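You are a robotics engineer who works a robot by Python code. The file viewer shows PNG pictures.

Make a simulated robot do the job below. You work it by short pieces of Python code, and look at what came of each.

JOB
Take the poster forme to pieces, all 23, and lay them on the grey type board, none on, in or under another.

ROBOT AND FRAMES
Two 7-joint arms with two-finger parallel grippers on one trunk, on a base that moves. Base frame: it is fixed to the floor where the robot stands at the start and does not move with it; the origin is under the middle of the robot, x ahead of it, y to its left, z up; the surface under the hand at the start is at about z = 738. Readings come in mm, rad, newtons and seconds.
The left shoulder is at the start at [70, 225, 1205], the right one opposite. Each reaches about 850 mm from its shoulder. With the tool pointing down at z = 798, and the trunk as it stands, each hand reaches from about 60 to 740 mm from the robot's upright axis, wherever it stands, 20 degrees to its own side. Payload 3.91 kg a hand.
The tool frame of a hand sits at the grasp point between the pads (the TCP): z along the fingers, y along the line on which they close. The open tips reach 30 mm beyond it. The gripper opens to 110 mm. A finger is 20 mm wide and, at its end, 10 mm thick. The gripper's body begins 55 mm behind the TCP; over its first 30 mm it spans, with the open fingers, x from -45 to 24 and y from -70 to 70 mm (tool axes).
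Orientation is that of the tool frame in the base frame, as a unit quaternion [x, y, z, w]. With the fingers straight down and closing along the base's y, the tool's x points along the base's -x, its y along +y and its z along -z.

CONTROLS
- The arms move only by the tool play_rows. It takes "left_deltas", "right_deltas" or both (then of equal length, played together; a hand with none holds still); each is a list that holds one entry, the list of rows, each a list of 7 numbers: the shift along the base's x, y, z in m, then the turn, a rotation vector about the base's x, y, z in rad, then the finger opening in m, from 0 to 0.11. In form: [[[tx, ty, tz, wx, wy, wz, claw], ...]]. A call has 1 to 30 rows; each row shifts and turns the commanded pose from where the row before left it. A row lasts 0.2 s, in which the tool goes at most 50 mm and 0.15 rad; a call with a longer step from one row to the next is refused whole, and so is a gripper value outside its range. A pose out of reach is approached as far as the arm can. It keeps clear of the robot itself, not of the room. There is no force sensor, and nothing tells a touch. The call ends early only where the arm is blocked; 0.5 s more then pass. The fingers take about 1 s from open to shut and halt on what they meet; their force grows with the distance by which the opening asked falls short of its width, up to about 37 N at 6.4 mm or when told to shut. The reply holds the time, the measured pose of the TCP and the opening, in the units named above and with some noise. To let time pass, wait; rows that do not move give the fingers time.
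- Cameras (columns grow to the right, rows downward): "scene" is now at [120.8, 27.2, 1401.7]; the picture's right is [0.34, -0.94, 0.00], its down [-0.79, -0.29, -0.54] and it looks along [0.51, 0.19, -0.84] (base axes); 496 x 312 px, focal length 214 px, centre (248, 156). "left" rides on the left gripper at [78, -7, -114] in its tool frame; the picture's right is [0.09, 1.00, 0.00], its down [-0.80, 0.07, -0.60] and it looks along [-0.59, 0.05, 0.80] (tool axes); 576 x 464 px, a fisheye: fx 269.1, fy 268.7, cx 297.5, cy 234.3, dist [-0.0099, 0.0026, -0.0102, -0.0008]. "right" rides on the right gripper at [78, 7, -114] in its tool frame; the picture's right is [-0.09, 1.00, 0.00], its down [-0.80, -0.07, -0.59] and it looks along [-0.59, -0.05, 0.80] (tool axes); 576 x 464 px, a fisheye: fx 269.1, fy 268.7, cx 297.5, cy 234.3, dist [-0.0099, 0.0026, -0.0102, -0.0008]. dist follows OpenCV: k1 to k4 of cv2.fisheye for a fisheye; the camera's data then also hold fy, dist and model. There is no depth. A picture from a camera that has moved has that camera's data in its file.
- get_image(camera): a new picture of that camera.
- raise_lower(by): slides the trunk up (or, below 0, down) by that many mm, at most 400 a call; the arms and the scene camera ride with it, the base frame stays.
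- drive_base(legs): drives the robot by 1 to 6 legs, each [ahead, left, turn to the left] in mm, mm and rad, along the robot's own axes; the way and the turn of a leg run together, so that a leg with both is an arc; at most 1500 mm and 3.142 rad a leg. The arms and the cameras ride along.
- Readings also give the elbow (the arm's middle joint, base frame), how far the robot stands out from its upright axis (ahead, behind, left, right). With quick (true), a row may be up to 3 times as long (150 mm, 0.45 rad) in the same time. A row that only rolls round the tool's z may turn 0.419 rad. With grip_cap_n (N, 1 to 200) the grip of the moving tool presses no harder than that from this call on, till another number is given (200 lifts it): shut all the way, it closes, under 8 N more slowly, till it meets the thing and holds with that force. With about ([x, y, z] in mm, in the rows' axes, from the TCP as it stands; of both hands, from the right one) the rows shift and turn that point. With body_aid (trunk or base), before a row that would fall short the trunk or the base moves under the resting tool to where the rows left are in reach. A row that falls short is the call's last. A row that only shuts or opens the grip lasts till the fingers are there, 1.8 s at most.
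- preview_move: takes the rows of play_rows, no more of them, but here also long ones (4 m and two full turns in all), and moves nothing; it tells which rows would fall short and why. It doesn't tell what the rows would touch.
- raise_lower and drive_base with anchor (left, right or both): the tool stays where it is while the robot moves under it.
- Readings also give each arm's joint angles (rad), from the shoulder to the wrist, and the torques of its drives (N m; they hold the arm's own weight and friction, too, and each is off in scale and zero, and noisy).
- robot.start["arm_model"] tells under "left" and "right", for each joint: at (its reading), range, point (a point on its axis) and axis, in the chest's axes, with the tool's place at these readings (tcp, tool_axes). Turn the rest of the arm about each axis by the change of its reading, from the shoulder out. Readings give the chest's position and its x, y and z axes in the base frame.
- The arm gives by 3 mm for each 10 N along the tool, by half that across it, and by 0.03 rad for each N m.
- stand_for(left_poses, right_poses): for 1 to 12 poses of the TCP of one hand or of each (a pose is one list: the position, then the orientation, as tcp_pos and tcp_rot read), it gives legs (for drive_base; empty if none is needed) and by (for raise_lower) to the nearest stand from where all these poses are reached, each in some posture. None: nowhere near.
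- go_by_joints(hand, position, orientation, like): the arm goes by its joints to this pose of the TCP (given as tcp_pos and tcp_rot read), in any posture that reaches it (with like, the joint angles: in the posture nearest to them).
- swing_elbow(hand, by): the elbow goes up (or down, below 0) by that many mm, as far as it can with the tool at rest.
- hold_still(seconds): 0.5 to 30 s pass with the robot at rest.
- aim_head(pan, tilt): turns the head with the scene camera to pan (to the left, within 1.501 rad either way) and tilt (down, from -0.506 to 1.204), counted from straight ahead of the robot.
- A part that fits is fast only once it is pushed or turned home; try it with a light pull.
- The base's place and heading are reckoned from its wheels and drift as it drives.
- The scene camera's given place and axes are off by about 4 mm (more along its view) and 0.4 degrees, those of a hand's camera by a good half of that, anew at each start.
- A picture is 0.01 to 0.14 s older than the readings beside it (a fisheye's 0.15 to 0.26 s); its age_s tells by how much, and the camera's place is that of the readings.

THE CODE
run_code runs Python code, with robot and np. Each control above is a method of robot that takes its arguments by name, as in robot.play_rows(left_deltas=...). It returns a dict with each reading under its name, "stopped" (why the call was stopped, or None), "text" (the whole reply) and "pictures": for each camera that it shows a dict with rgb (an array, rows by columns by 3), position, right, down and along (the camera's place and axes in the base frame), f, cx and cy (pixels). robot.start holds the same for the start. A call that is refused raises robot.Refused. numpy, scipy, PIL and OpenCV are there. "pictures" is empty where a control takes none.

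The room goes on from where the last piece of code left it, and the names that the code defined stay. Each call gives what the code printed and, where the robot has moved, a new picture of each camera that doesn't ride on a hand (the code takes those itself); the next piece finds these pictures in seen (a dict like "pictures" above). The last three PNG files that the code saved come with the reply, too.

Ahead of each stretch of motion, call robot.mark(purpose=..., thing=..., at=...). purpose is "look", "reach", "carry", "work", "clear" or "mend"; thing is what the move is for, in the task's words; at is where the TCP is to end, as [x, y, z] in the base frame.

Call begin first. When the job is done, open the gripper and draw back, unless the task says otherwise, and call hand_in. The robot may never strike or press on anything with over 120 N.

Request:
begin()

```text
The code runs in /workdir/runs/start0.
time: 0.0
left_tcp_pos: [330.1, 391.9, 1095.4]
left_tcp_rot: [0.0, 1.0, -0.001, -0.001]
left_gripper_width: 109.9
left_joint angles: [0.272, 2.199, -0.052, 2.203, -1.381, 0.63, 2.161]
left_joint torques: [4.9, 9.47, 6.29, -3.38, -0.13, -0.07, 0.07]
left_elbow: [41.9, 465.7, 1380.2]
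right_tcp_pos: [436.0, 84.5, 1103.5]
right_tcp_rot: [0.0, 1.0, 0.0, 0.0]
right_gripper_width: 110.2
right_joint angles: [2.461, -0.112, -2.086, 1.541, -0.948, 0.897, -3.002]
right_joint torques: [14.11, 7.53, 4.7, -5.26, 0.05, 0.39, -0.01]
right_elbow: [263.4, -174.9, 1428.7]
trunk travel left (down, up): [-700.0, 240.0]
robot x, y, heading: [-2.6, 3.5, -0.002]
stands out: [481.0, 265.0, 552.0, 283.0]
chest position: [4.2, 2.8, 1205.2]
chest axes: [[1.0, 0.0, -0.003], [0.0, 1.0, -0.0022], [0.003, 0.0022, 1.0]]
head pan, tilt: [0.349, 0.991]
at 0 s; pictures: scene
```

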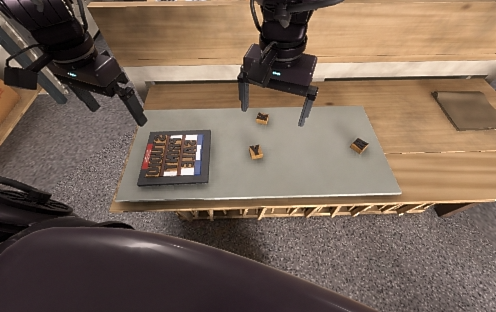

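```python
import cv2, json
from PIL import Image
print(robot.start.keys())
print(robot.start['text'])
print(robot.start['arm_model'])
p=robot.start['pictures']['scene']
print({k:v for k,v in p.items() if k!='rgb'})
def save(rgb,name,s=1,crop=None):
    if crop is not None:
        rgb=rgb[crop[1]:crop[3],crop[0]:crop[2]]
    im=cv2.resize(rgb,None,fx=s,fy=s,interpolation=cv2.INTER_CUBIC)
    Image.fromarray(im).save(name)
save(p['rgb'],'s0.png',3)
L=robot.get_image(camera='left'); R=robot.get_image(camera='right')
print(L['text'])
l0=L['pictures']['left']; r0=R['pictures']['right']
print({k:v for k,v in l0.items() if k!='rgb'})
save(l0['rgb'],'l0.png',2); save(r0['rgb'],'r0.png',2)
```

```text
dict_keys(['stopped', 'text', 'time', 'left_tcp_pos', 'left_tcp_rot', 'left_gripper_width', 'left_joint angles', 'left_joint torques', 'left_elbow', 'right_tcp_pos', 'right_tcp_rot', 'right_gripper_width', 'right_joint angles', 'right_joint torques', 'right_elbow', 'trunk travel left (down, up)', 'robot x, y, heading', 'stands out', 'chest position', 'chest axes', 'head pan, tilt', 'pictures', 'arm_model'])
time: 0.0
left_tcp_pos: [330.1, 391.9, 1095.4]
left_tcp_rot: [0.0, 1.0, -0.001, -0.001]
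left_gripper_width: 109.9
left_joint angles: [0.272, 2.199, -0.052, 2.203, -1.381, 0.63, 2.161]
left_joint torques: [4.9, 9.47, 6.29, -3.38, -0.13, -0.07, 0.07]
left_elbow: [41.9, 465.7, 1380.2]
right_tcp_pos: [436.0, 84.5, 1103.5]
right_tcp_rot: [0.0, 1.0, 0.0, 0.0]
right_gripper_width: 110.2
right_joint angles: [2.461, -0.112, -2.086, 1.541, -0.948, 0.897, -3.002]
right_joint torques: [14.11, 7.53, 4.7, -5.26, 0.05, 0.39, -0.01]
right_elbow: [263.4, -174.9, 1428.7]
trunk travel left (down, up): [-700.0, 240.0]
robot x, y, heading: [-2.6, 3.5, -0.002]
stands out: [481.0, 265.0, 552.0, 283.0]
chest position: [4.2, 2.8, 1205.2]
chest axes: [[1.0, 0.0, -0.003], [0.0, 1.0, -0.0022], [0.003, 0.0022, 1.0]]
head pan, tilt: [0.349, 0.991]
{'left': {'at': [0.27157, 2.19894, -0.05184, 2.20261, -1.38125, 0.63041, 2.16054], 'range': [[-1.15192, 2.96706], [-0.40143, 2.56563], [-2.56563, 2.56563], [0.03491, 2.51327], [-1.46608, 1.46608], [-2.00713, 2.00713], [-3.00197, 3.00197]], 'point': [[66.4, 152.4, 0.7], [66.4, 222.4, 0.9], [52.1, 295.1, 51.9], [38.0, 465.3, 175.7], [297.5, 349.6, 145.1], [322.3, 386.6, 84.7], [322.6, 386.8, 29.7]], 'axis': [[0.0, -1.0, -0.0022], [0.9625, -0.0006, 0.2711], [0.1594, -0.8078, -0.5674], [0.1691, 0.5886, -0.7905], [-0.4459, -0.6696, -0.594], [-0.8313, 0.5558, -0.0024], [-0.0051, -0.0032, 1.0]], 'slides': [False, False, False, False, False, False, False], 'tcp': [323.3, 387.2, -105.3], 'tool_axes': [[-1.0, -0.0005, -0.0051], [-0.0005, 1.0, 0.0032], [0.0051, 0.0032, -1.0]]}, 'right': {'at': [2.46039, -0.1124, -2.08602, 1.54043, -0.94736, 0.8978, -3.00249], 'range': [[-1.15192, 2.96706], [-0.40143, 2.56563], [-2.56563, 2.56563], [0.03491, 2.51327], [-1.46608, 1.46608], [-2.00713, 2.00713], [-3.00197, 3.00197]], 'point': [[66.4, -157.6, 0.1], [66.4, -227.6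, -0.1], [122.5, -217.7, 69.6], [259.9, -177.1, 224.4], [369.4, 72.1, 137.7], [427.7, 80.3, 91.2], [428.0, 80.5, 36.2]], 'axis': [[0.0, -1.0, -0.0022], [0.7787, 0.0014, -0.6274], [0.6234, 0.1106, 0.774], [-0.7123, 0.4885, 0.504], [0.6133, 0.0842, 0.7853], [-0.1388, 0.9903, 0.0023], [0.0051, 0.003, -1.0]], 'slides': [False, False, False, False, False, False, False], 'tcp': [428.7, 80.9, -98.8], 'tool_axes': [[-1.0, -0.0002, -0.0051], [-0.0002, 1.0, 0.003], [0.0051, 0.003, -1.0]]}}
{'position': array([ 120.8,   27.2, 1401.7]), 'right': array([ 0.3416, -0.9398,  0.001 ]), 'down': array([-0.7882, -0.2871, -0.5444]), 'along': array([ 0.5119,  0.1852, -0.8388]), 'f': 213.9, 'cx': 248.0, 'cy': 156.0, 'age_s': 0.014}
taken
{'position': array([ 253.2,  385.3, 1208.9]), 'right': array([-8.91e-02,  9.96e-01, -7.00e-04]), 'down': array([0.8013, 0.0721, 0.594 ]), 'along': array([ 0.5916,  0.0524, -0.8045]), 'f': 269.1, 'cx': 297.5, 'cy': 234.3, 'fy': 268.7, 'dist': array([-0.0099,  0.0026, -0.0102, -0.0008]), 'model': 'fisheye', 'age_s': 0.169}
at 0 s; pictures: s0.png, l0.png, r0.png
```

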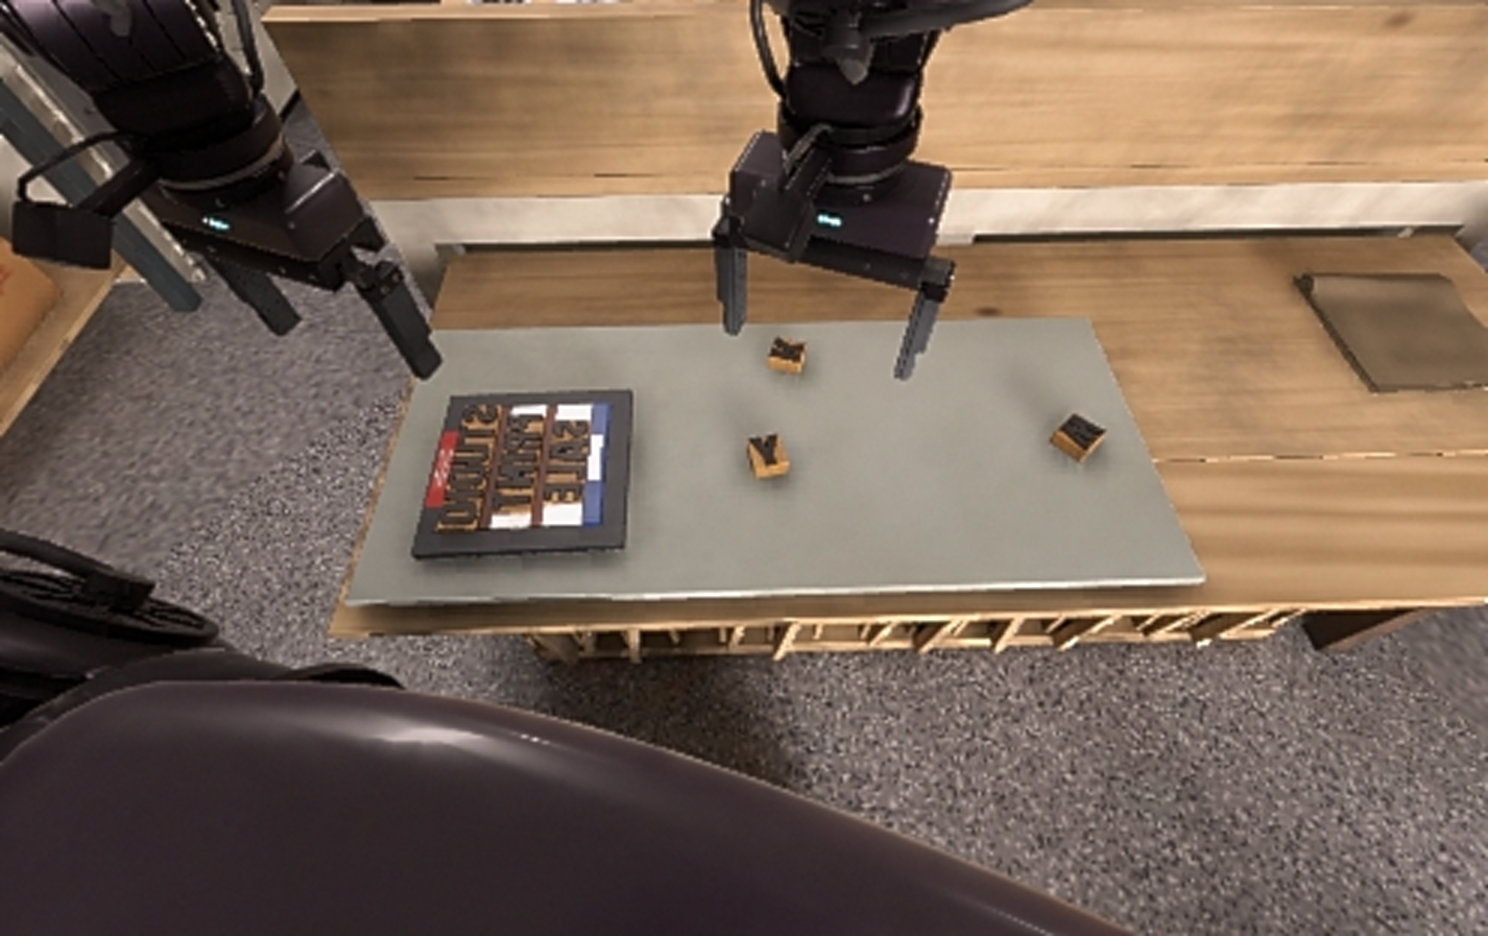

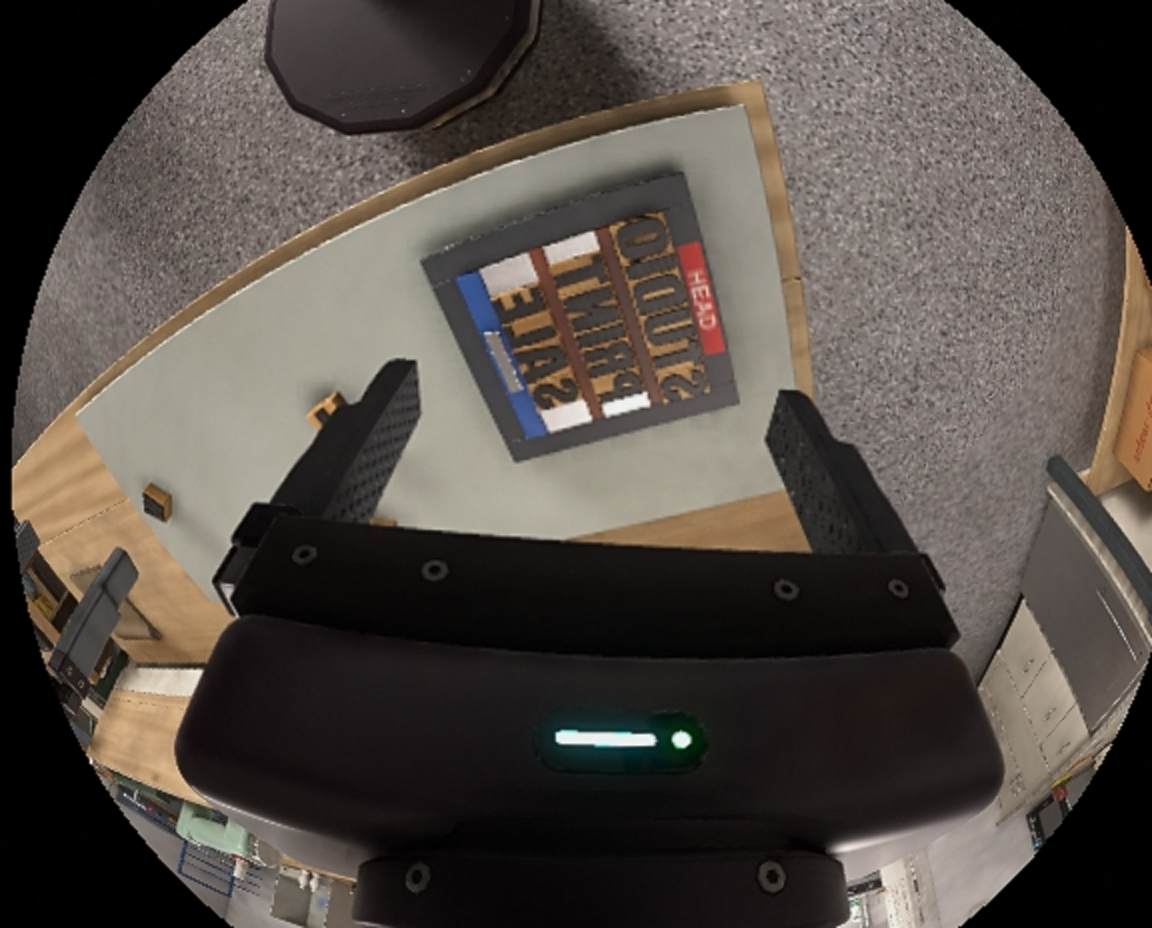

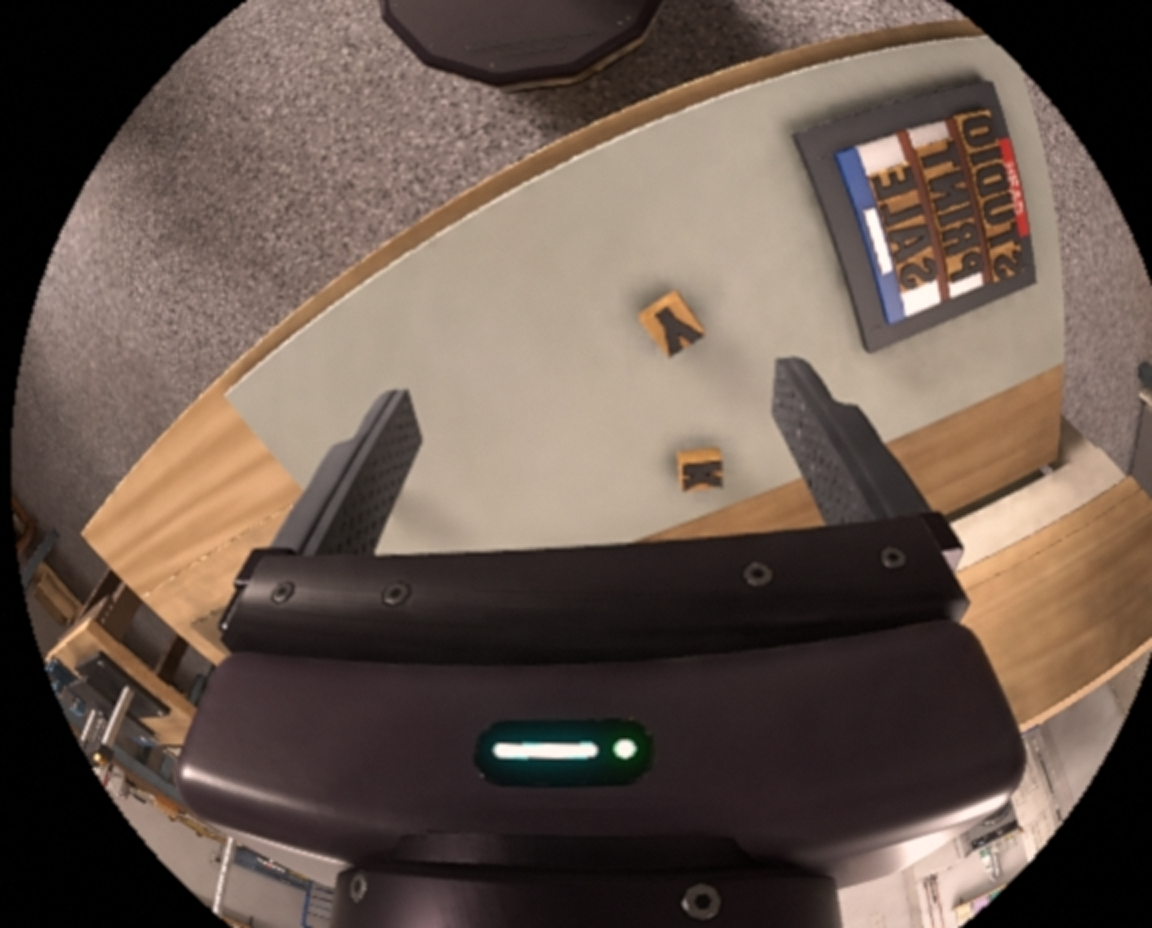

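```python
def proj(cam,P):
    P=np.asarray(P,float)
    d=P-cam['position']
    x=d@cam['right']; y=d@cam['down']; z=d@cam['along']
    if cam.get('model')=='fisheye':
        r=np.hypot(x,y)+1e-12; th=np.arctan2(r,z); k=cam['dist']
        thd=th*(1+k[0]*th**2+k[1]*th**4+k[2]*th**6+k[3]*th**8)
        u=cam['f']*thd*x/r+cam['cx']; v=cam['fy']*thd*y/r+cam['cy']
    else:
        u=cam['f']*x/z+cam['cx']; v=cam['f']*y/z+cam['cy']
    return np.stack([u,v],-1)
def ray(cam,u,v):
    if cam.get('model')=='fisheye':
        a=(u-cam['cx'])/cam['f']; b=(v-cam['cy'])/cam['fy']; thd=np.hypot(a,b)+1e-12; k=cam['dist']; th=thd
        for _ in range(20): th=thd/(1+k[0]*th**2+k[1]*th**4+k[2]*th**6+k[3]*th**8)
        d=np.array([np.sin(th)*a/thd,np.sin(th)*b/thd,np.cos(th)])
    else:
        d=np.array([(u-cam['cx'])/cam['f'],(v-cam['cy'])/cam['f'],1.])
    d=d[0]*cam['right']+d[1]*cam['down']+d[2]*cam['along']
    return d/np.linalg.norm(d)
def onz(cam,u,v,z):
    d=ray(cam,u,v); return cam['position']+d*(z-cam['position'][2])/d[2]
def tri(obs):
    A=np.zeros((3,3)); b=np.zeros(3)
    for cam,u,v in obs:
        d=ray(cam,u,v); M=np.eye(3)-np.outer(d,d); A+=M; b+=M@cam['position']
    P=np.linalg.solve(A,b)
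    return P,[np.round(proj(c,P)-[u,v],1) for c,u,v in obs]
def ortho(cam,z,x0,x1,y0,y1,s=3,grid=20,name=None):
    # picture: up = +x, left = +y
    xs=x1-(np.arange(int((x1-x0)*s))+.5)/s; ys=y1-(np.arange(int((y1-y0)*s))+.5)/s
    X,Y=np.meshgrid(xs,ys,indexing='ij')
    uv=proj(cam,np.stack([X,Y,np.full_like(X,z)],-1)).astype(np.float32)
    im=cv2.remap(cam['rgb'],uv[...,0],uv[...,1],cv2.INTER_CUBIC)
    if grid:
        for x in range(int(np.ceil(x0/grid))*grid,int(x1),grid):
            r=int((x1-x)*s); cv2.line(im,(0,r),(10,r),(0,255,255),1); cv2.putText(im,str(x),(12,r+4),0,0.4,(0,255,255),1)
            for y in range(int(np.ceil(y0/grid))*grid,int(y1),grid):
                cv2.circle(im,(int((y1-y)*s),r),1,(0,255,0),-1)
        for y in range(int(np.ceil(y0/grid))*grid,int(y1),grid):
            c=int((y1-y)*s); cv2.line(im,(c,0),(c,10),(0,255,255),1); cv2.putText(im,str(y),(c-12,22),0,0.4,(0,255,255),1)
    if name: Image.fromarray(im).save(name)
    return im
s0=p
ortho(s0,738,100,900,-500,700,s=1.2,grid=50,name='a.png')
save(l0['rgb'],'b.png',6,(195,70,385,245))
save(r0['rgb'],'c.png',7,(385,25,535,190))
```

```text
at 0 s; pictures: a.png, b.png, c.png
```

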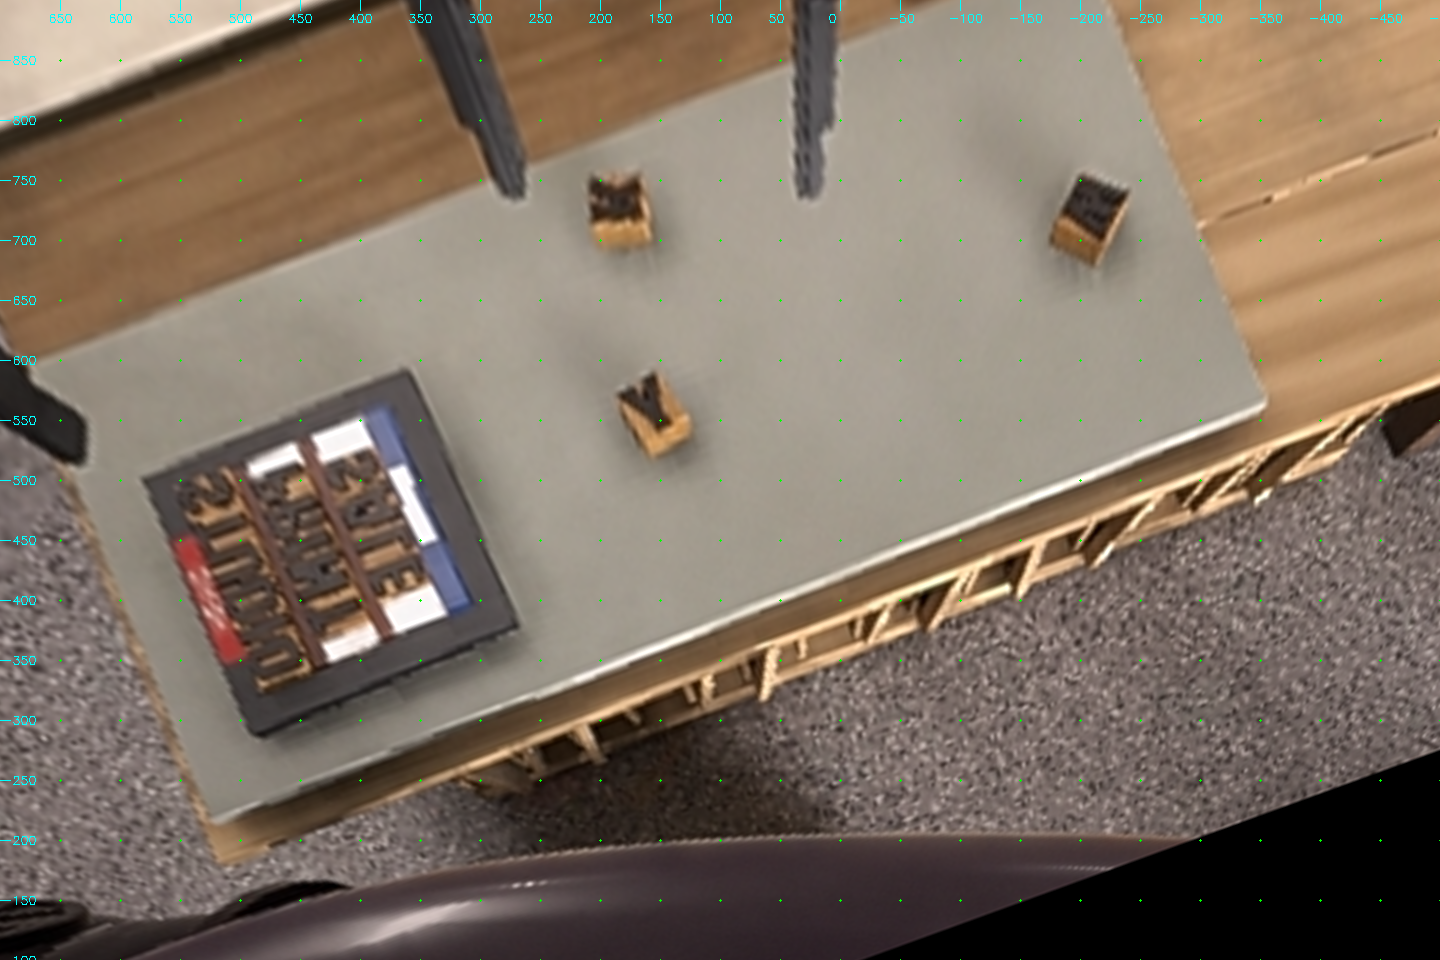

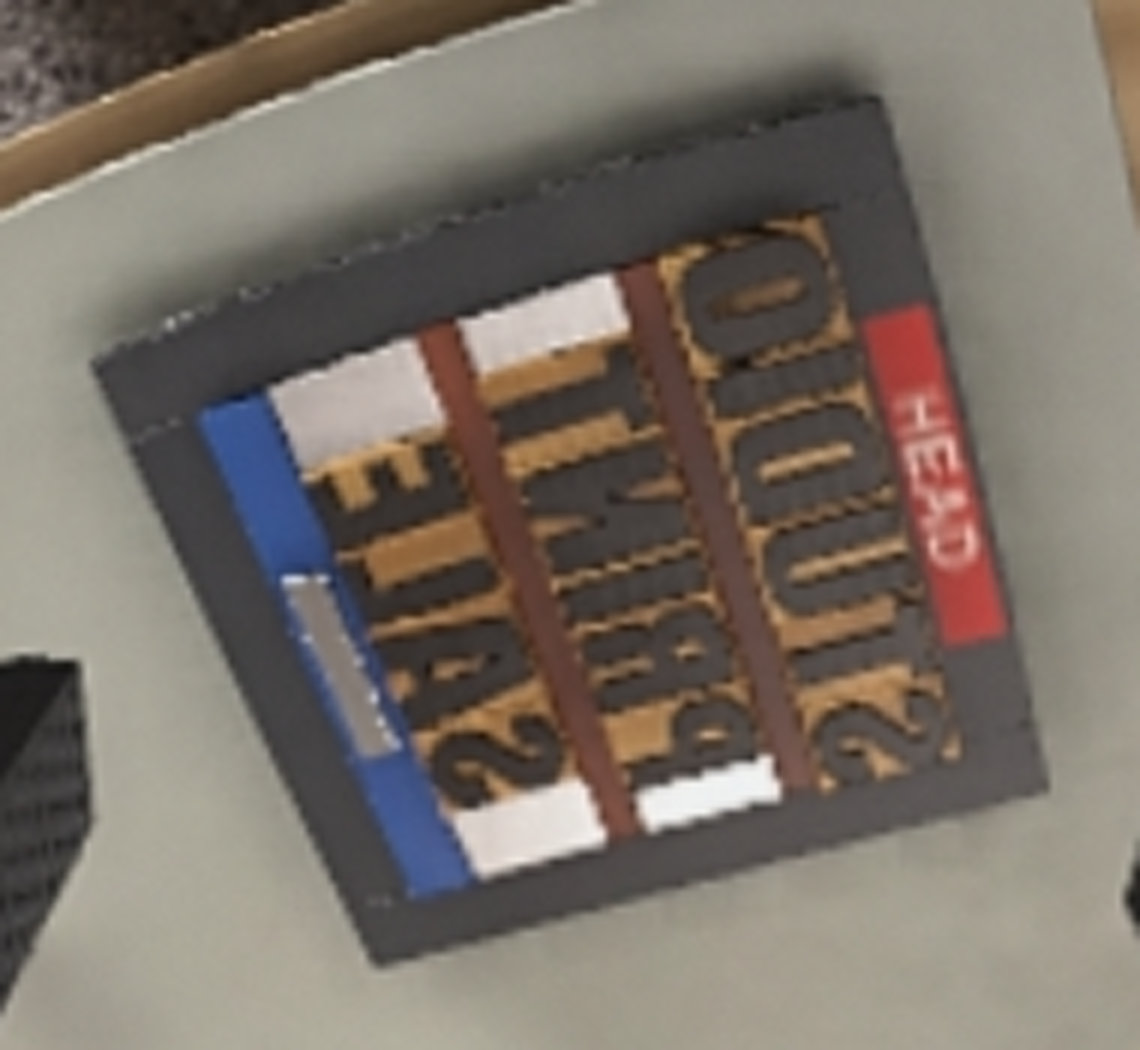

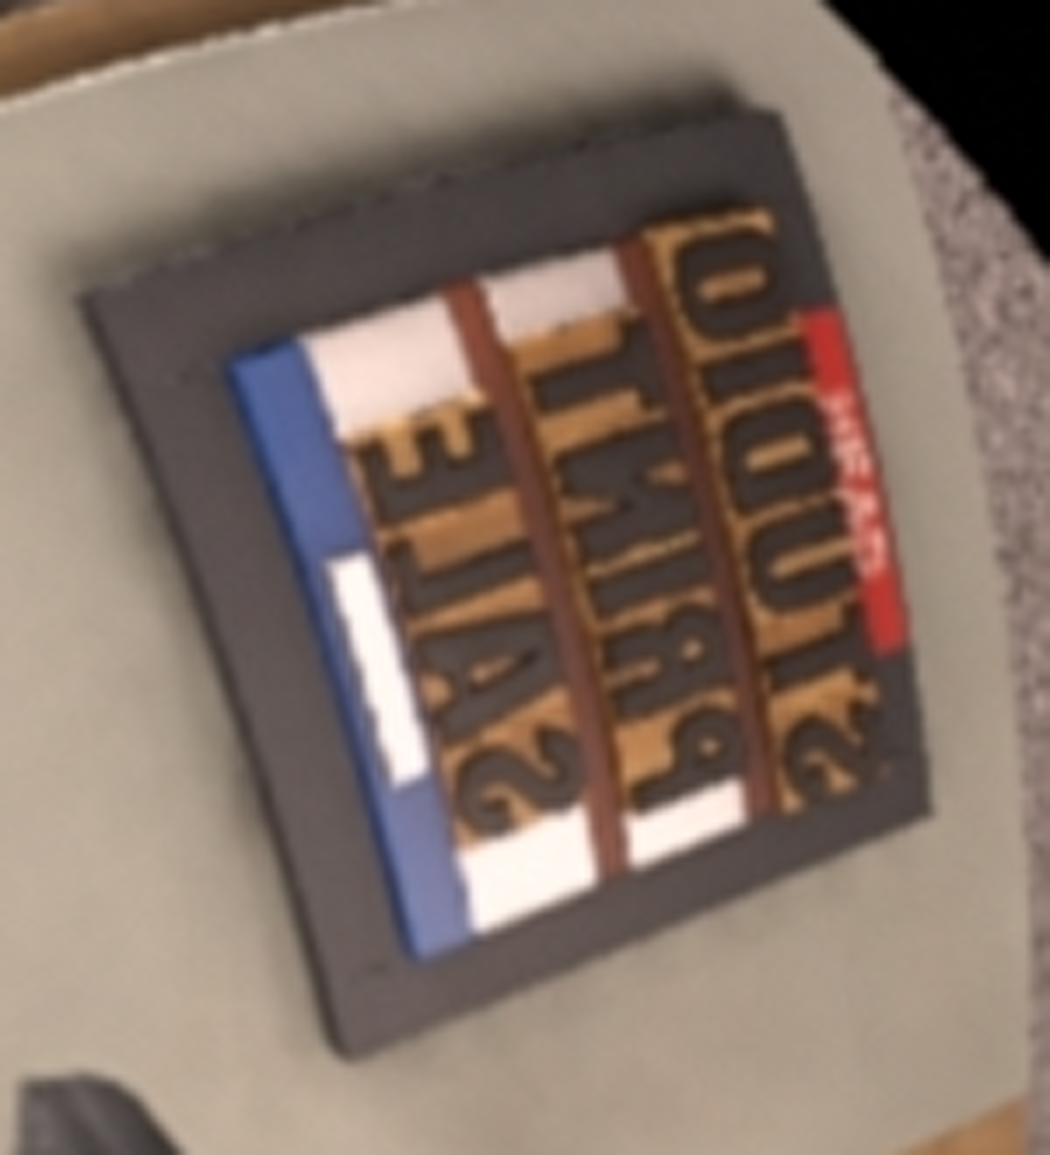

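```python
def bl(u,v): return (l0,(u+.5)/6-.5+195,(v+.5)/6-.5+70)
def br(u,v): return (r0,(u+.5)/7-.5+385,(v+.5)/7-.5+25)
pts={'chase c1':((92,362),(80,297)),'chase c2':((880,97),(778,112)),'chase c3':((1050,790),(933,812)),'chase c4':((380,967),(350,1058)),
'blue1':((200,412),(232,365)),'blue2':((412,897),(420,960)),'blue3':((268,390),(300,338)),'blue4':((476,878),(472,935)),
'q1':((416,340),(443,294)),'q2':((607,838),(599,880)),'q3':((648,832),(632,866)),'q4':((781,798),(747,818)),'q5':((613,272),(612,248)),
'red1':((925,303),(835,310)),'red2':((1005,634),(907,648)),'pl1':((282,578),(327,564)),'pl2':((402,748),(427,776)),'O':((822,215),(770,210))}
for k,(a,b) in pts.items():
    P,e=tri([bl(*a),br(*b)]); print(k,P.round(1),e)
print(tri([(l0,744/2,104/2),(r0,986/2,36/2),(s0,347/3,601/3)]))
print(tri([(l0,77/2,412/2),(r0,226/2,396/2),(s0,1204/3,578/3)]))
a=ortho(l0,760,250,610,240,600,s=3,name='a.png'); b=ortho(r0,760,250,610,240,600,s=3,name='b.png'); c=ortho(s0,760,250,610,240,600,s=3,name='c.png')
```

```text
chase c1 [365.1 248.5 779. ] [array([-0.5, -1.5]), array([0.6, 1.4])]
chase c2 [277.8 453.2 785.5] [array([-0.3, -1.2]), array([0.4, 1. ])]
chase c3 [473.4 536.3 788.6] [array([-0.2, -1.1]), array([0.3, 0.9])]
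chase c4 [560.7 334.7 785.5] [array([-0.2, -0.9]), array([0.4, 0.9])]
blue1 [377.4 282.5 789.1] [array([-0.3, -0.9]), array([0.4, 0.9])]
blue2 [526.8 345.9 795.5] [array([-0.1, -0.6]), array([0.2, 0.6])]
blue3 [369.8 301.  788.5] [array([-0.4, -1.5]), array([0.6, 1.4])]
blue4 [521.6 365.  789.8] [array([-0.2, -0.7]), array([0.3, 0.7])]
q1 [353.6 340.4 789. ] [array([-0.5, -1.7]), array([0.6, 1.5])]
q2 [503.3 404.  791. ] [array([-0.1, -0.6]), array([0.2, 0.5])]
q3 [499.5 415.8 790.5] [array([-0.2, -1.1]), array([0.4, 0.9])]
q4 [481.8 453.4 793.5] [array([-0.3, -1.3]), array([0.5, 1.1])]
q5 [331.8 390.4 790.5] [array([-0.3, -1.3]), array([0.4, 1.1])]
red1 [331.3 472.2 788.2] [array([-0.3, -1.2]), array([0.4, 0.9])]
red2 [424.1 511.3 789.8] [array([-0.2, -0.8]), array([0.3, 0.7])]
pl1 [423.6 306.7 795. ] [array([-0.2, -0.8]), array([0.3, 0.7])]
pl2 [476.5 341.7 793.2] [array([-0.1, -0.5]), array([0.2, 0.5])]
O [309.6 440.9 795.8] [array([-0.4, -1.5]), array([0.5, 1.2])]
(array([212.97624407, 505.56085036, 737.57155937]), [array([-0.2,  0.3]), array([5.3, 2.1]), array([3.1, 2.5])])
(array([ 553.93174352, -348.62901162,  755.33536064]), [array([-0.3,  0.5]), array([ 1.1, -1.4]), array([ 0.9, -0.2])])
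at 0 s; pictures: a.png, b.png, c.png
```

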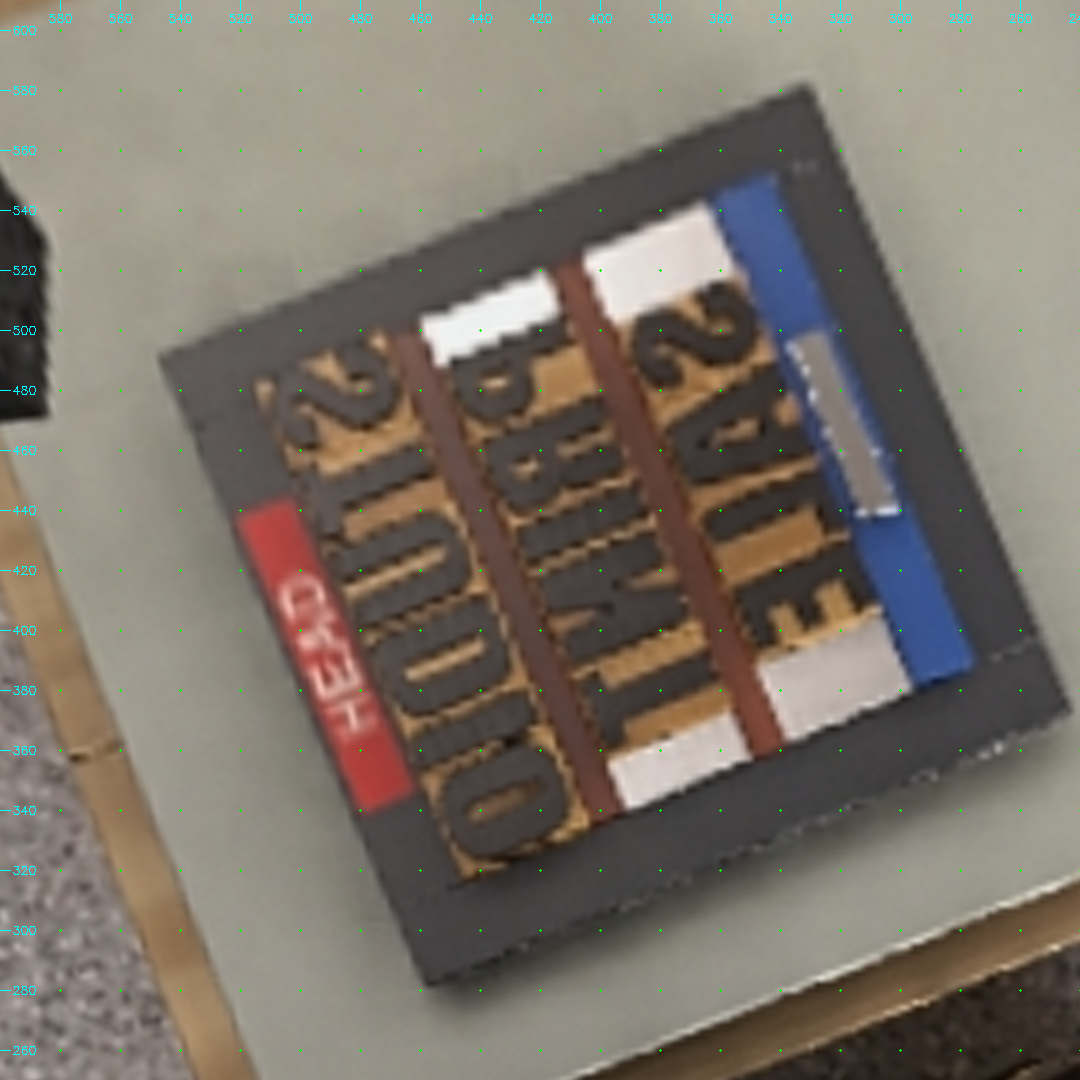

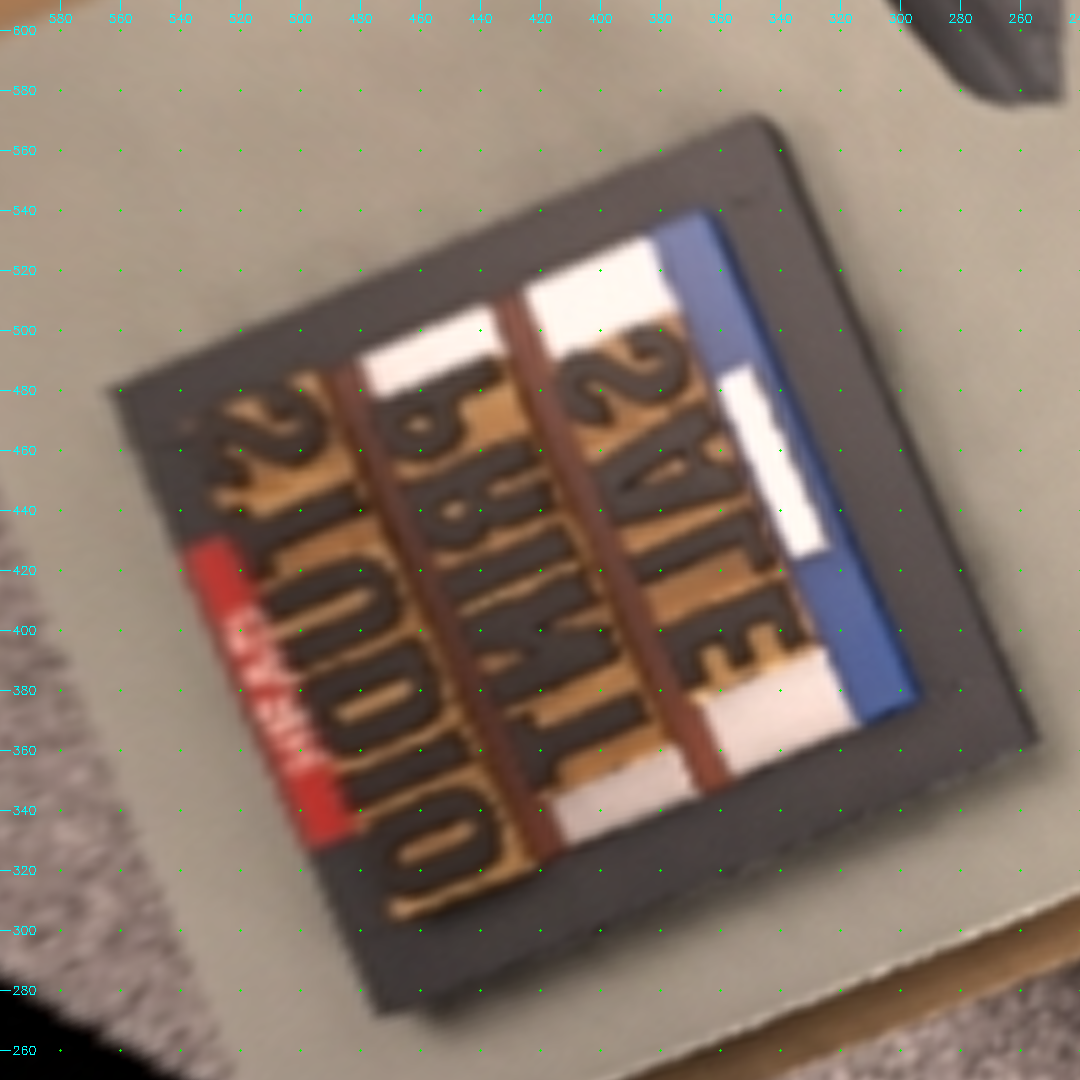

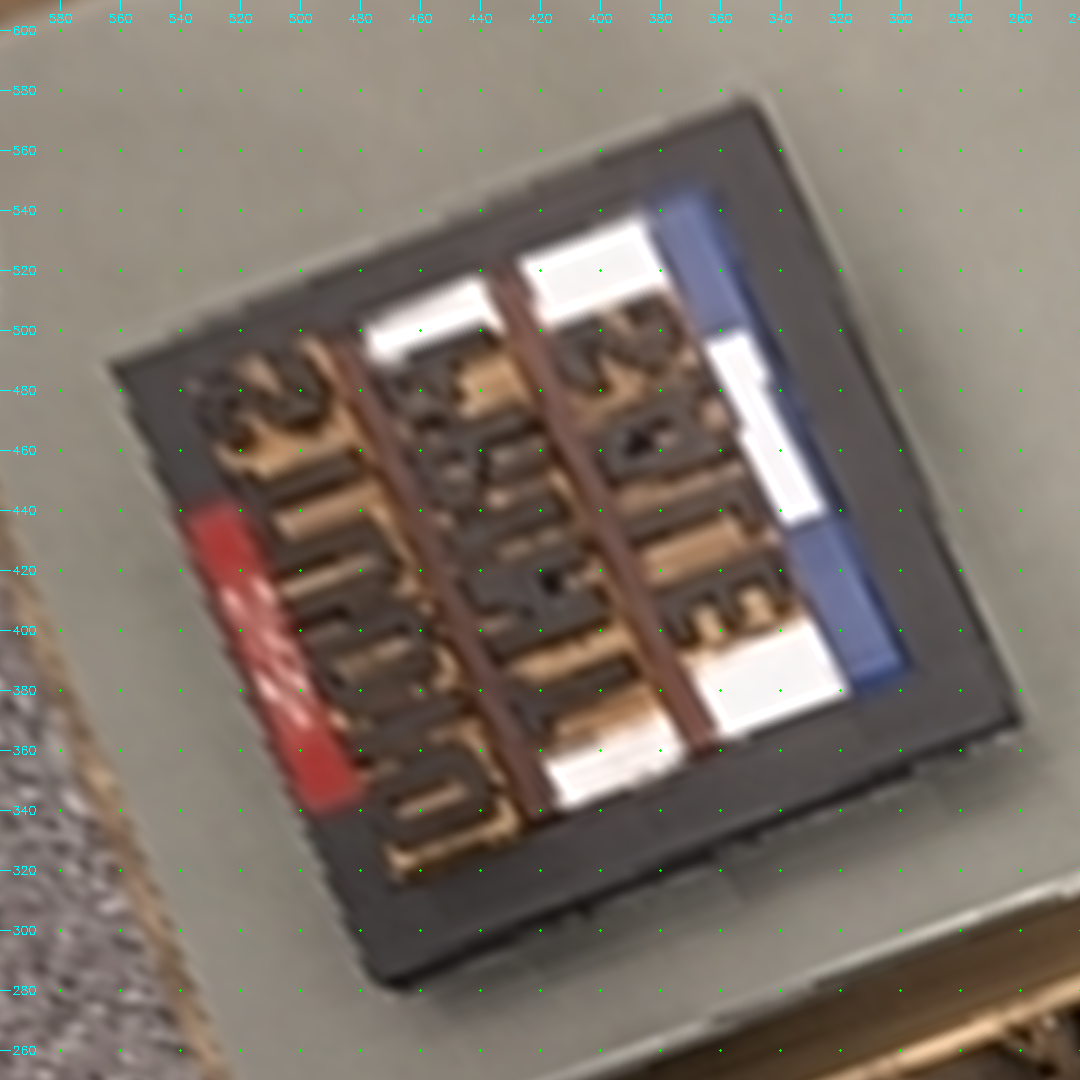

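```python
from scipy.spatial.transform import Rotation as Rot, Slerp
YAW=np.radians(22.7)
U=np.array([np.cos(YAW),np.sin(YAW),0]); V=np.array([-np.sin(YAW),np.cos(YAW),0]); Z=np.array([0,0,1.])
def W(u,v,z): return u*U+v*V+z*Z
def F(P): P=np.asarray(P,float); return np.array([P@U,P@V,P[2]])
R0=Rot.from_quat([0,1,0,0])
def ori(deg): return Rot.from_euler('z',YAW+np.radians(deg))*R0
def orthoF(cam,z,u0,u1,v0,v1,s=4,grid=10,name=None,lab=20):
    us=u1-(np.arange(int((u1-u0)*s))+.5)/s; vs=v1-(np.arange(int((v1-v0)*s))+.5)/s
    A,B=np.meshgrid(us,vs,indexing='ij')
    P=A[...,None]*U+B[...,None]*V+z*Z
    uv=proj(cam,P).astype(np.float32)
    im=cv2.remap(cam['rgb'],uv[...,0],uv[...,1],cv2.INTER_CUBIC)
    if grid:
        for x in range(int(np.ceil(u0/grid))*grid,int(u1),grid):
            r=int((u1-x)*s); cv2.line(im,(0,r),(8,r),(0,255,255),1)
            if x%lab==0: cv2.putText(im,str(x),(10,r+4),0,0.4,(0,255,255),1)
            for y in range(int(np.ceil(v0/grid))*grid,int(v1),grid):
                cv2.circle(im,(int((v1-y)*s),r),1 if (x%lab==0 and y%lab==0) else 0,(0,255,0),-1)
        for y in range(int(np.ceil(v0/grid))*grid,int(v1),grid):
            c=int((v1-y)*s); cv2.line(im,(c,0),(c,8),(0,255,255),1)
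            if y%lab==0: cv2.putText(im,str(y),(c-12,20),0,0.4,(0,255,255),1)
    if name: Image.fromarray(im).save(name)
    return im
last=robot.start
cmd={h:dict(p=np.array(last[h+'_tcp_pos'],float),R=Rot.from_quat(last[h+'_tcp_rot']),w=110.) for h in('left','right')}
def seg_rows(p0,Ra,w0,p1,Rb,w1,step=40,rstep=0.13,ease=True):
    rv=(Rb*Ra.inv()).as_rotvec(); d=p1-p0
    k=1.35 if ease else 1
    n=max(1,int(np.ceil(k*np.linalg.norm(d)/step)),int(np.ceil(k*np.linalg.norm(rv)/rstep)))
    t=np.linspace(0,1,n+1); s=(0.35*t+0.65*(3*t**2-2*t**3)) if ease else t
    return [list(d*(s[i+1]-s[i])/1000)+list(rv*(s[i+1]-s[i]))+[(w0+(w1-w0)*s[i+1])/1000] for i in range(n)]
for k,(a,b) in pts.items():
    P,e=tri([bl(*a),br(*b)]); print(k,F(P).round(1))
c=cmd['left']
rows=seg_rows(c['p'],c['R'],110,W(540,125,890),ori(0),60)
print(len(rows)); print(robot.preview_move(left_deltas=[rows])['text'])
for d in (90,-90):
    rows2=rows+seg_rows(W(540,125,890),ori(0),60,W(540,200,815),ori(d),60,step=50,rstep=0.15,ease=False)
    print(d,len(rows2),robot.preview_move(left_deltas=[rows2])['text'])
orthoF(s0,750,360,820,-560,440,s=1.4,grid=50,lab=50,name='a.png');
```

```text
chase c1 [432.7  88.4 779. ]
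chase c2 [431.1 310.9 785.5]
chase c3 [643.7 312.1 788.6]
chase c4 [646.4  92.4 785.5]
blue1 [457.2 115.  789.1]
blue2 [619.4 115.8 795.5]
blue3 [457.3 135.  788.5]
blue4 [622.  135.4 789.8]
q1 [457.6 177.5 789. ]
q2 [620.2 178.4 791. ]
q3 [621.3 190.8 790.5]
q4 [619.5 232.4 793.5]
q5 [456.7 232.1 790.5]
red1 [487.9 307.7 788.2]
red2 [588.5 308.  789.8]
pl1 [509.2 119.5 795. ]
pl2 [571.5 131.3 793.2]
O [455.8 287.2 795.8]
9
every row is in reach
90 20 left hand would fall short: row 12, 13, 14, 15, 16, 17, 18, 19, 20 (row 12: joint 1, 7 at its end (1 is at the shoulder); short by 6.0 mm and 0.105 rad; another posture of the arm reaches the last pose; with body_aid the robot looks for a place from which the rows are in reach)
-90 20 every row is in reach
at 0 s; pictures: scene, a.png
```

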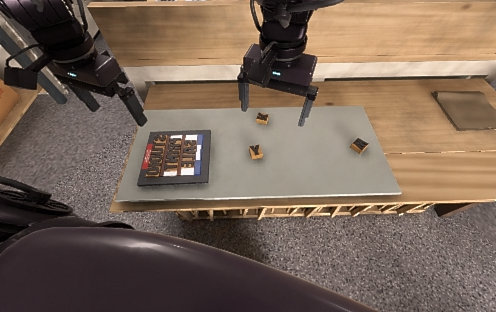

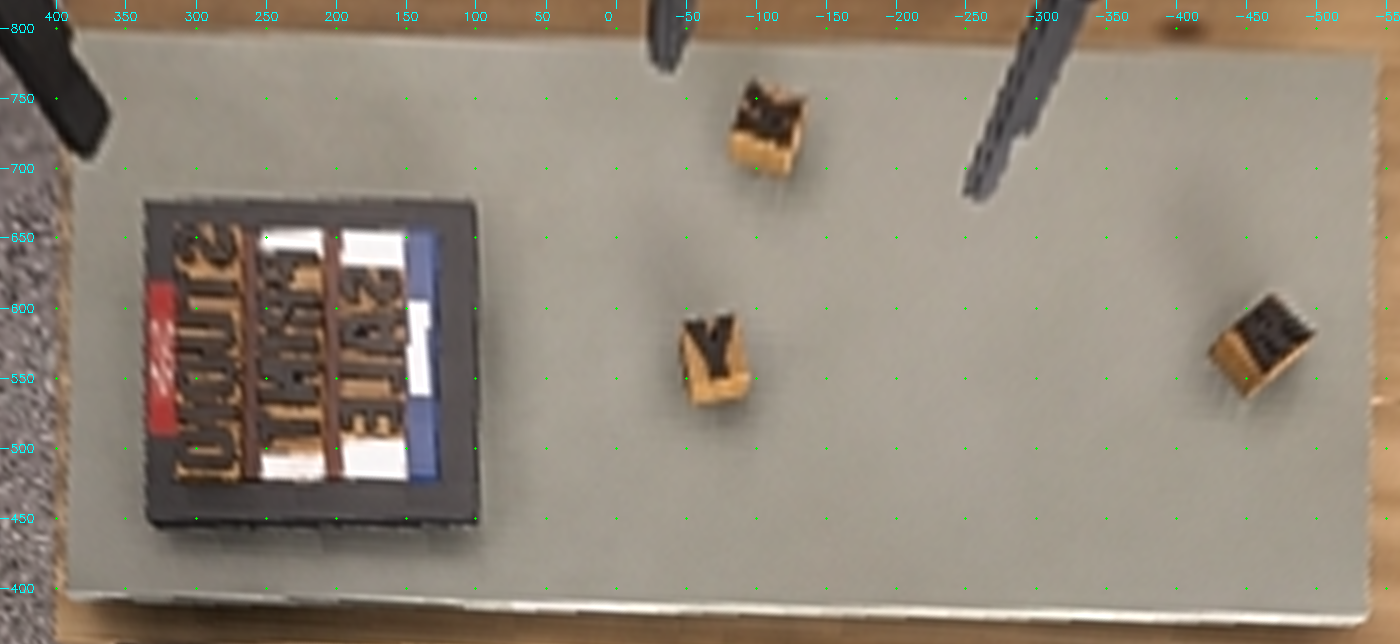

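```python
def upd(r):
    global last
    last=r
    if r.get('stopped'): print('STOPPED',r['stopped'])
def state(h='left'):
    p=np.array(last[h+'_tcp_pos']); R=Rot.from_quat(last[h+'_tcp_rot'])
    rv=np.degrees((R*ori(0).inv()).as_rotvec())
    return f"{h} uvz {F(p).round(1)} rot {rv.round(1)} w {last[h+'_gripper_width']} t {last['time']} q {np.round(last[h+'_joint angles'],2)}"
def play(rows,h='left',**kw):
    r=robot.play_rows(**{h+'_deltas':[[list(map(float,x)) for x in rows]]},**kw); upd(r)
    c=cmd[h]
    if r.get('stopped'):
        c['p']=np.array(r[h+'_tcp_pos'],float); c['R']=Rot.from_quat(r[h+'_tcp_rot']); c['w']=rows[-1][6]*1000
    else:
        for x in rows:
            c['p']=c['p']+np.array(x[:3])*1000; c['R']=Rot.from_rotvec(x[3:6])*c['R']; c['w']=x[6]*1000
    return r
def pic(h='left'):
    r=robot.get_image(camera=h); return r['pictures'][h]
robot.mark(purpose='reach',thing='quoin (blue bar) of the forme',at=list(W(540,125,890)))
r=play(rows); print(r['text']); print(state())
import time
time.sleep(0.4)
l1=pic()
save(l1['rgb'],'a.png',2)
orthoF(l1,790,410,670,70,330,s=4,name='b.png');
```

```text
time: 3.0
left_tcp_pos: [445.9, 323.0, 890.9]
left_tcp_rot: [-0.196, 0.981, 0.0, 0.0]
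left_gripper_width: 60.3
left_joint angles: [-0.855, 2.33, 0.398, 1.908, -0.859, 0.257, 2.869]
left_joint torques: [12.8, 4.52, 5.91, -1.2, -0.19, 0.02, 0.06]
left_elbow: [240.0, 436.2, 1329.3]
right_tcp_pos: [436.0, 84.2, 1103.5]
right_tcp_rot: [0.0, 1.0, 0.0, -0.001]
right_gripper_width: 110.2
right_joint angles: [2.461, -0.112, -2.084, 1.543, -0.948, 0.897, -3.0]
right_joint torques: [13.87, 7.21, 4.72, -5.23, 0.06, 0.38, 0.0]
right_elbow: [263.4, -174.9, 1428.7]
left joints allow a turn about the tool's z of: [5.934, -0.175]
trunk travel left (down, up): [-700.0, 240.0]
robot x, y, heading: [-2.6, 3.5, -0.002]
stands out: [500.0, 265.0, 521.0, 284.0]
chest position: [4.0, 1.9, 1205.1]
chest axes: [[1.0, 0.0, -0.0038], [0.0, 1.0, -0.0019], [0.0038, 0.0019, 1.0]]
head pan, tilt: [0.349, 0.991]
left uvz [536.  125.9 890.9] rot [ 0.   0.  -0.1] w 60.3 t 3.0 q [-0.86  2.33  0.4   1.91 -0.86  0.26  2.87]
at 3 s; pictures: scene, a.png, b.png
```

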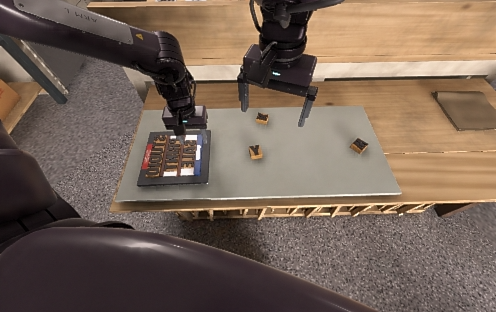

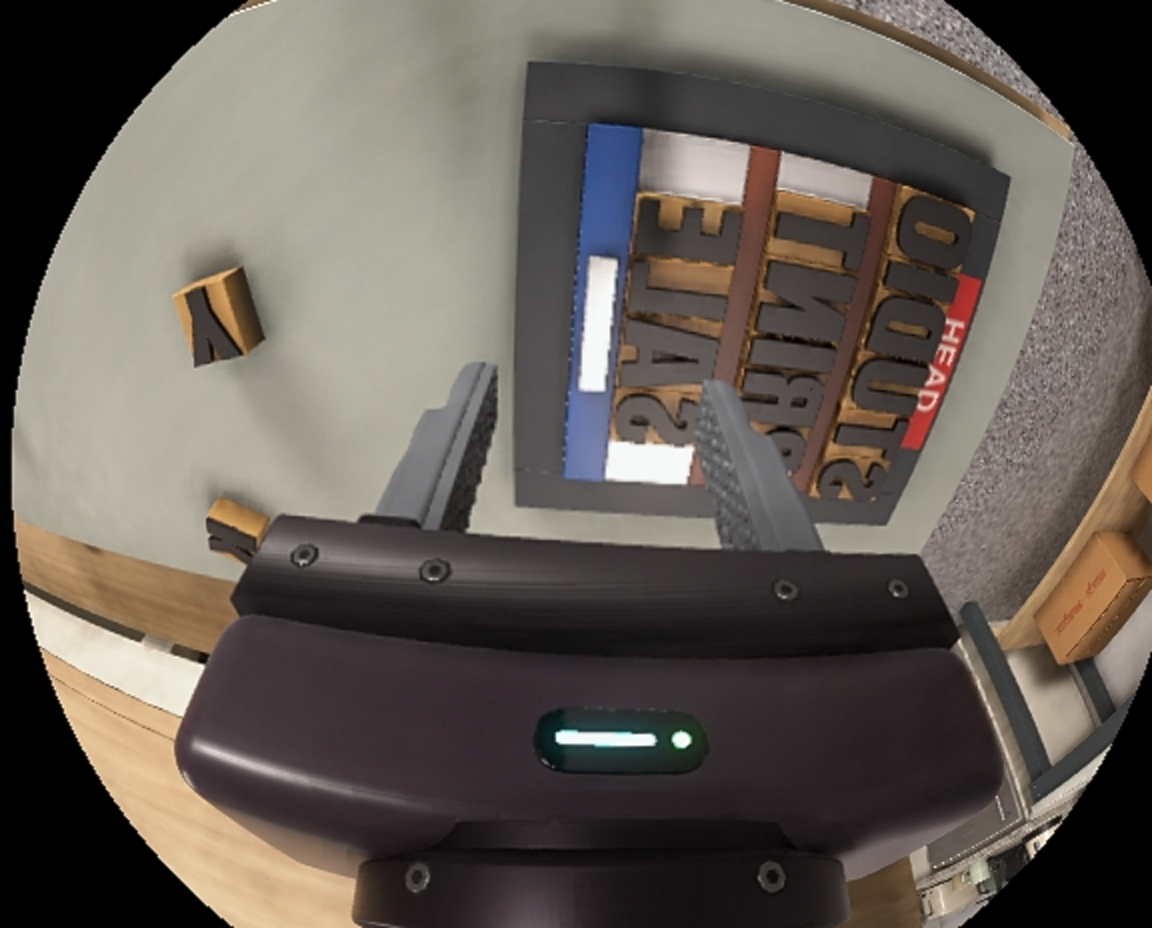

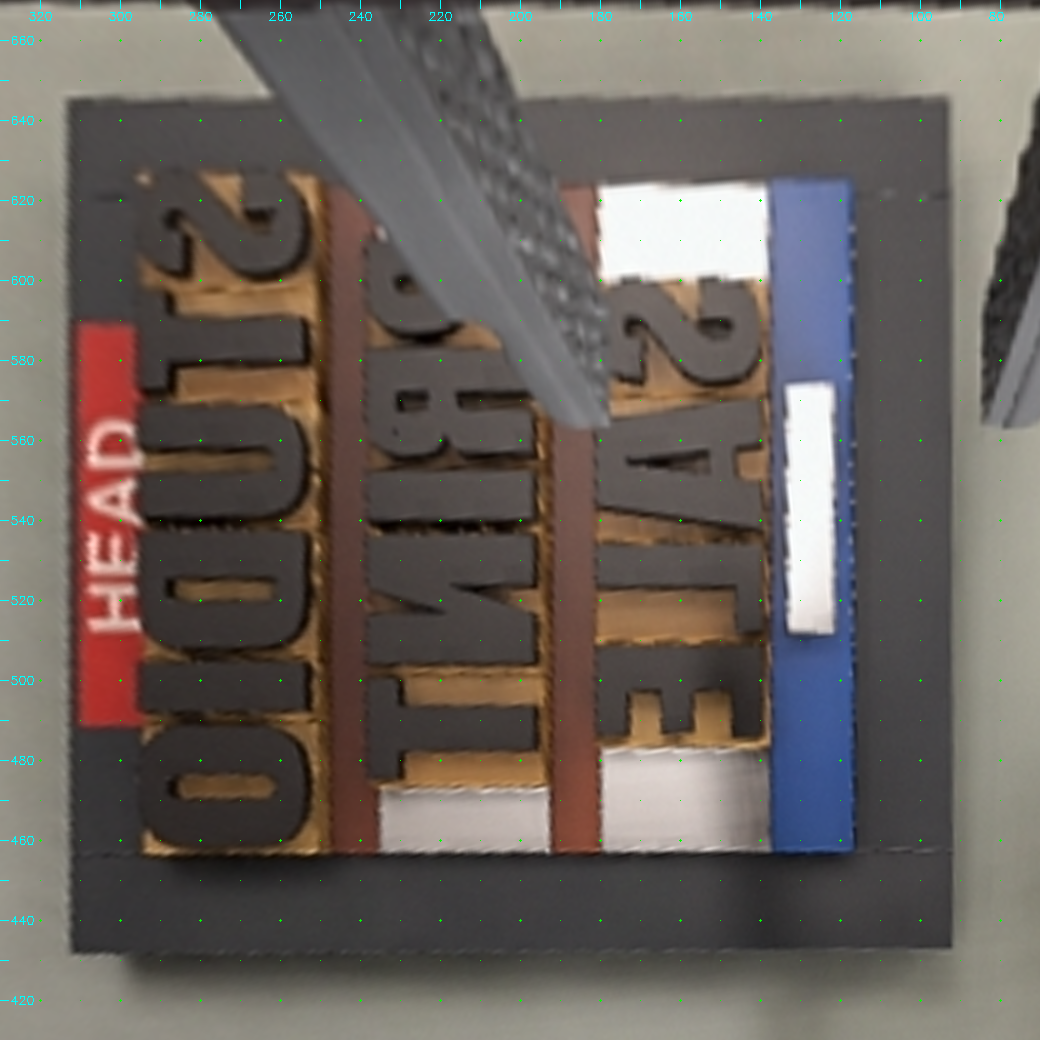

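```python
print(F(l0['position']),F(r0['position']),F(l1['position']),F(s0['position']))
orthoF(l0,790,410,670,70,330,s=4,name='a.png');
orthoF(r0,790,410,670,70,330,s=4,name='b.png');
save(l1['rgb'],'c.png',8,(75,115,150,290))
```

```text
[ 382.27624236  257.74251595 1208.9       ] [ 364.95678024  -53.15664171 1216.8       ] [ 459.55161317  119.08045529 1005.5       ] [ 121.93924556  -21.52441388 1401.7       ]
at 3 s; pictures: a.png, b.png, c.png
```

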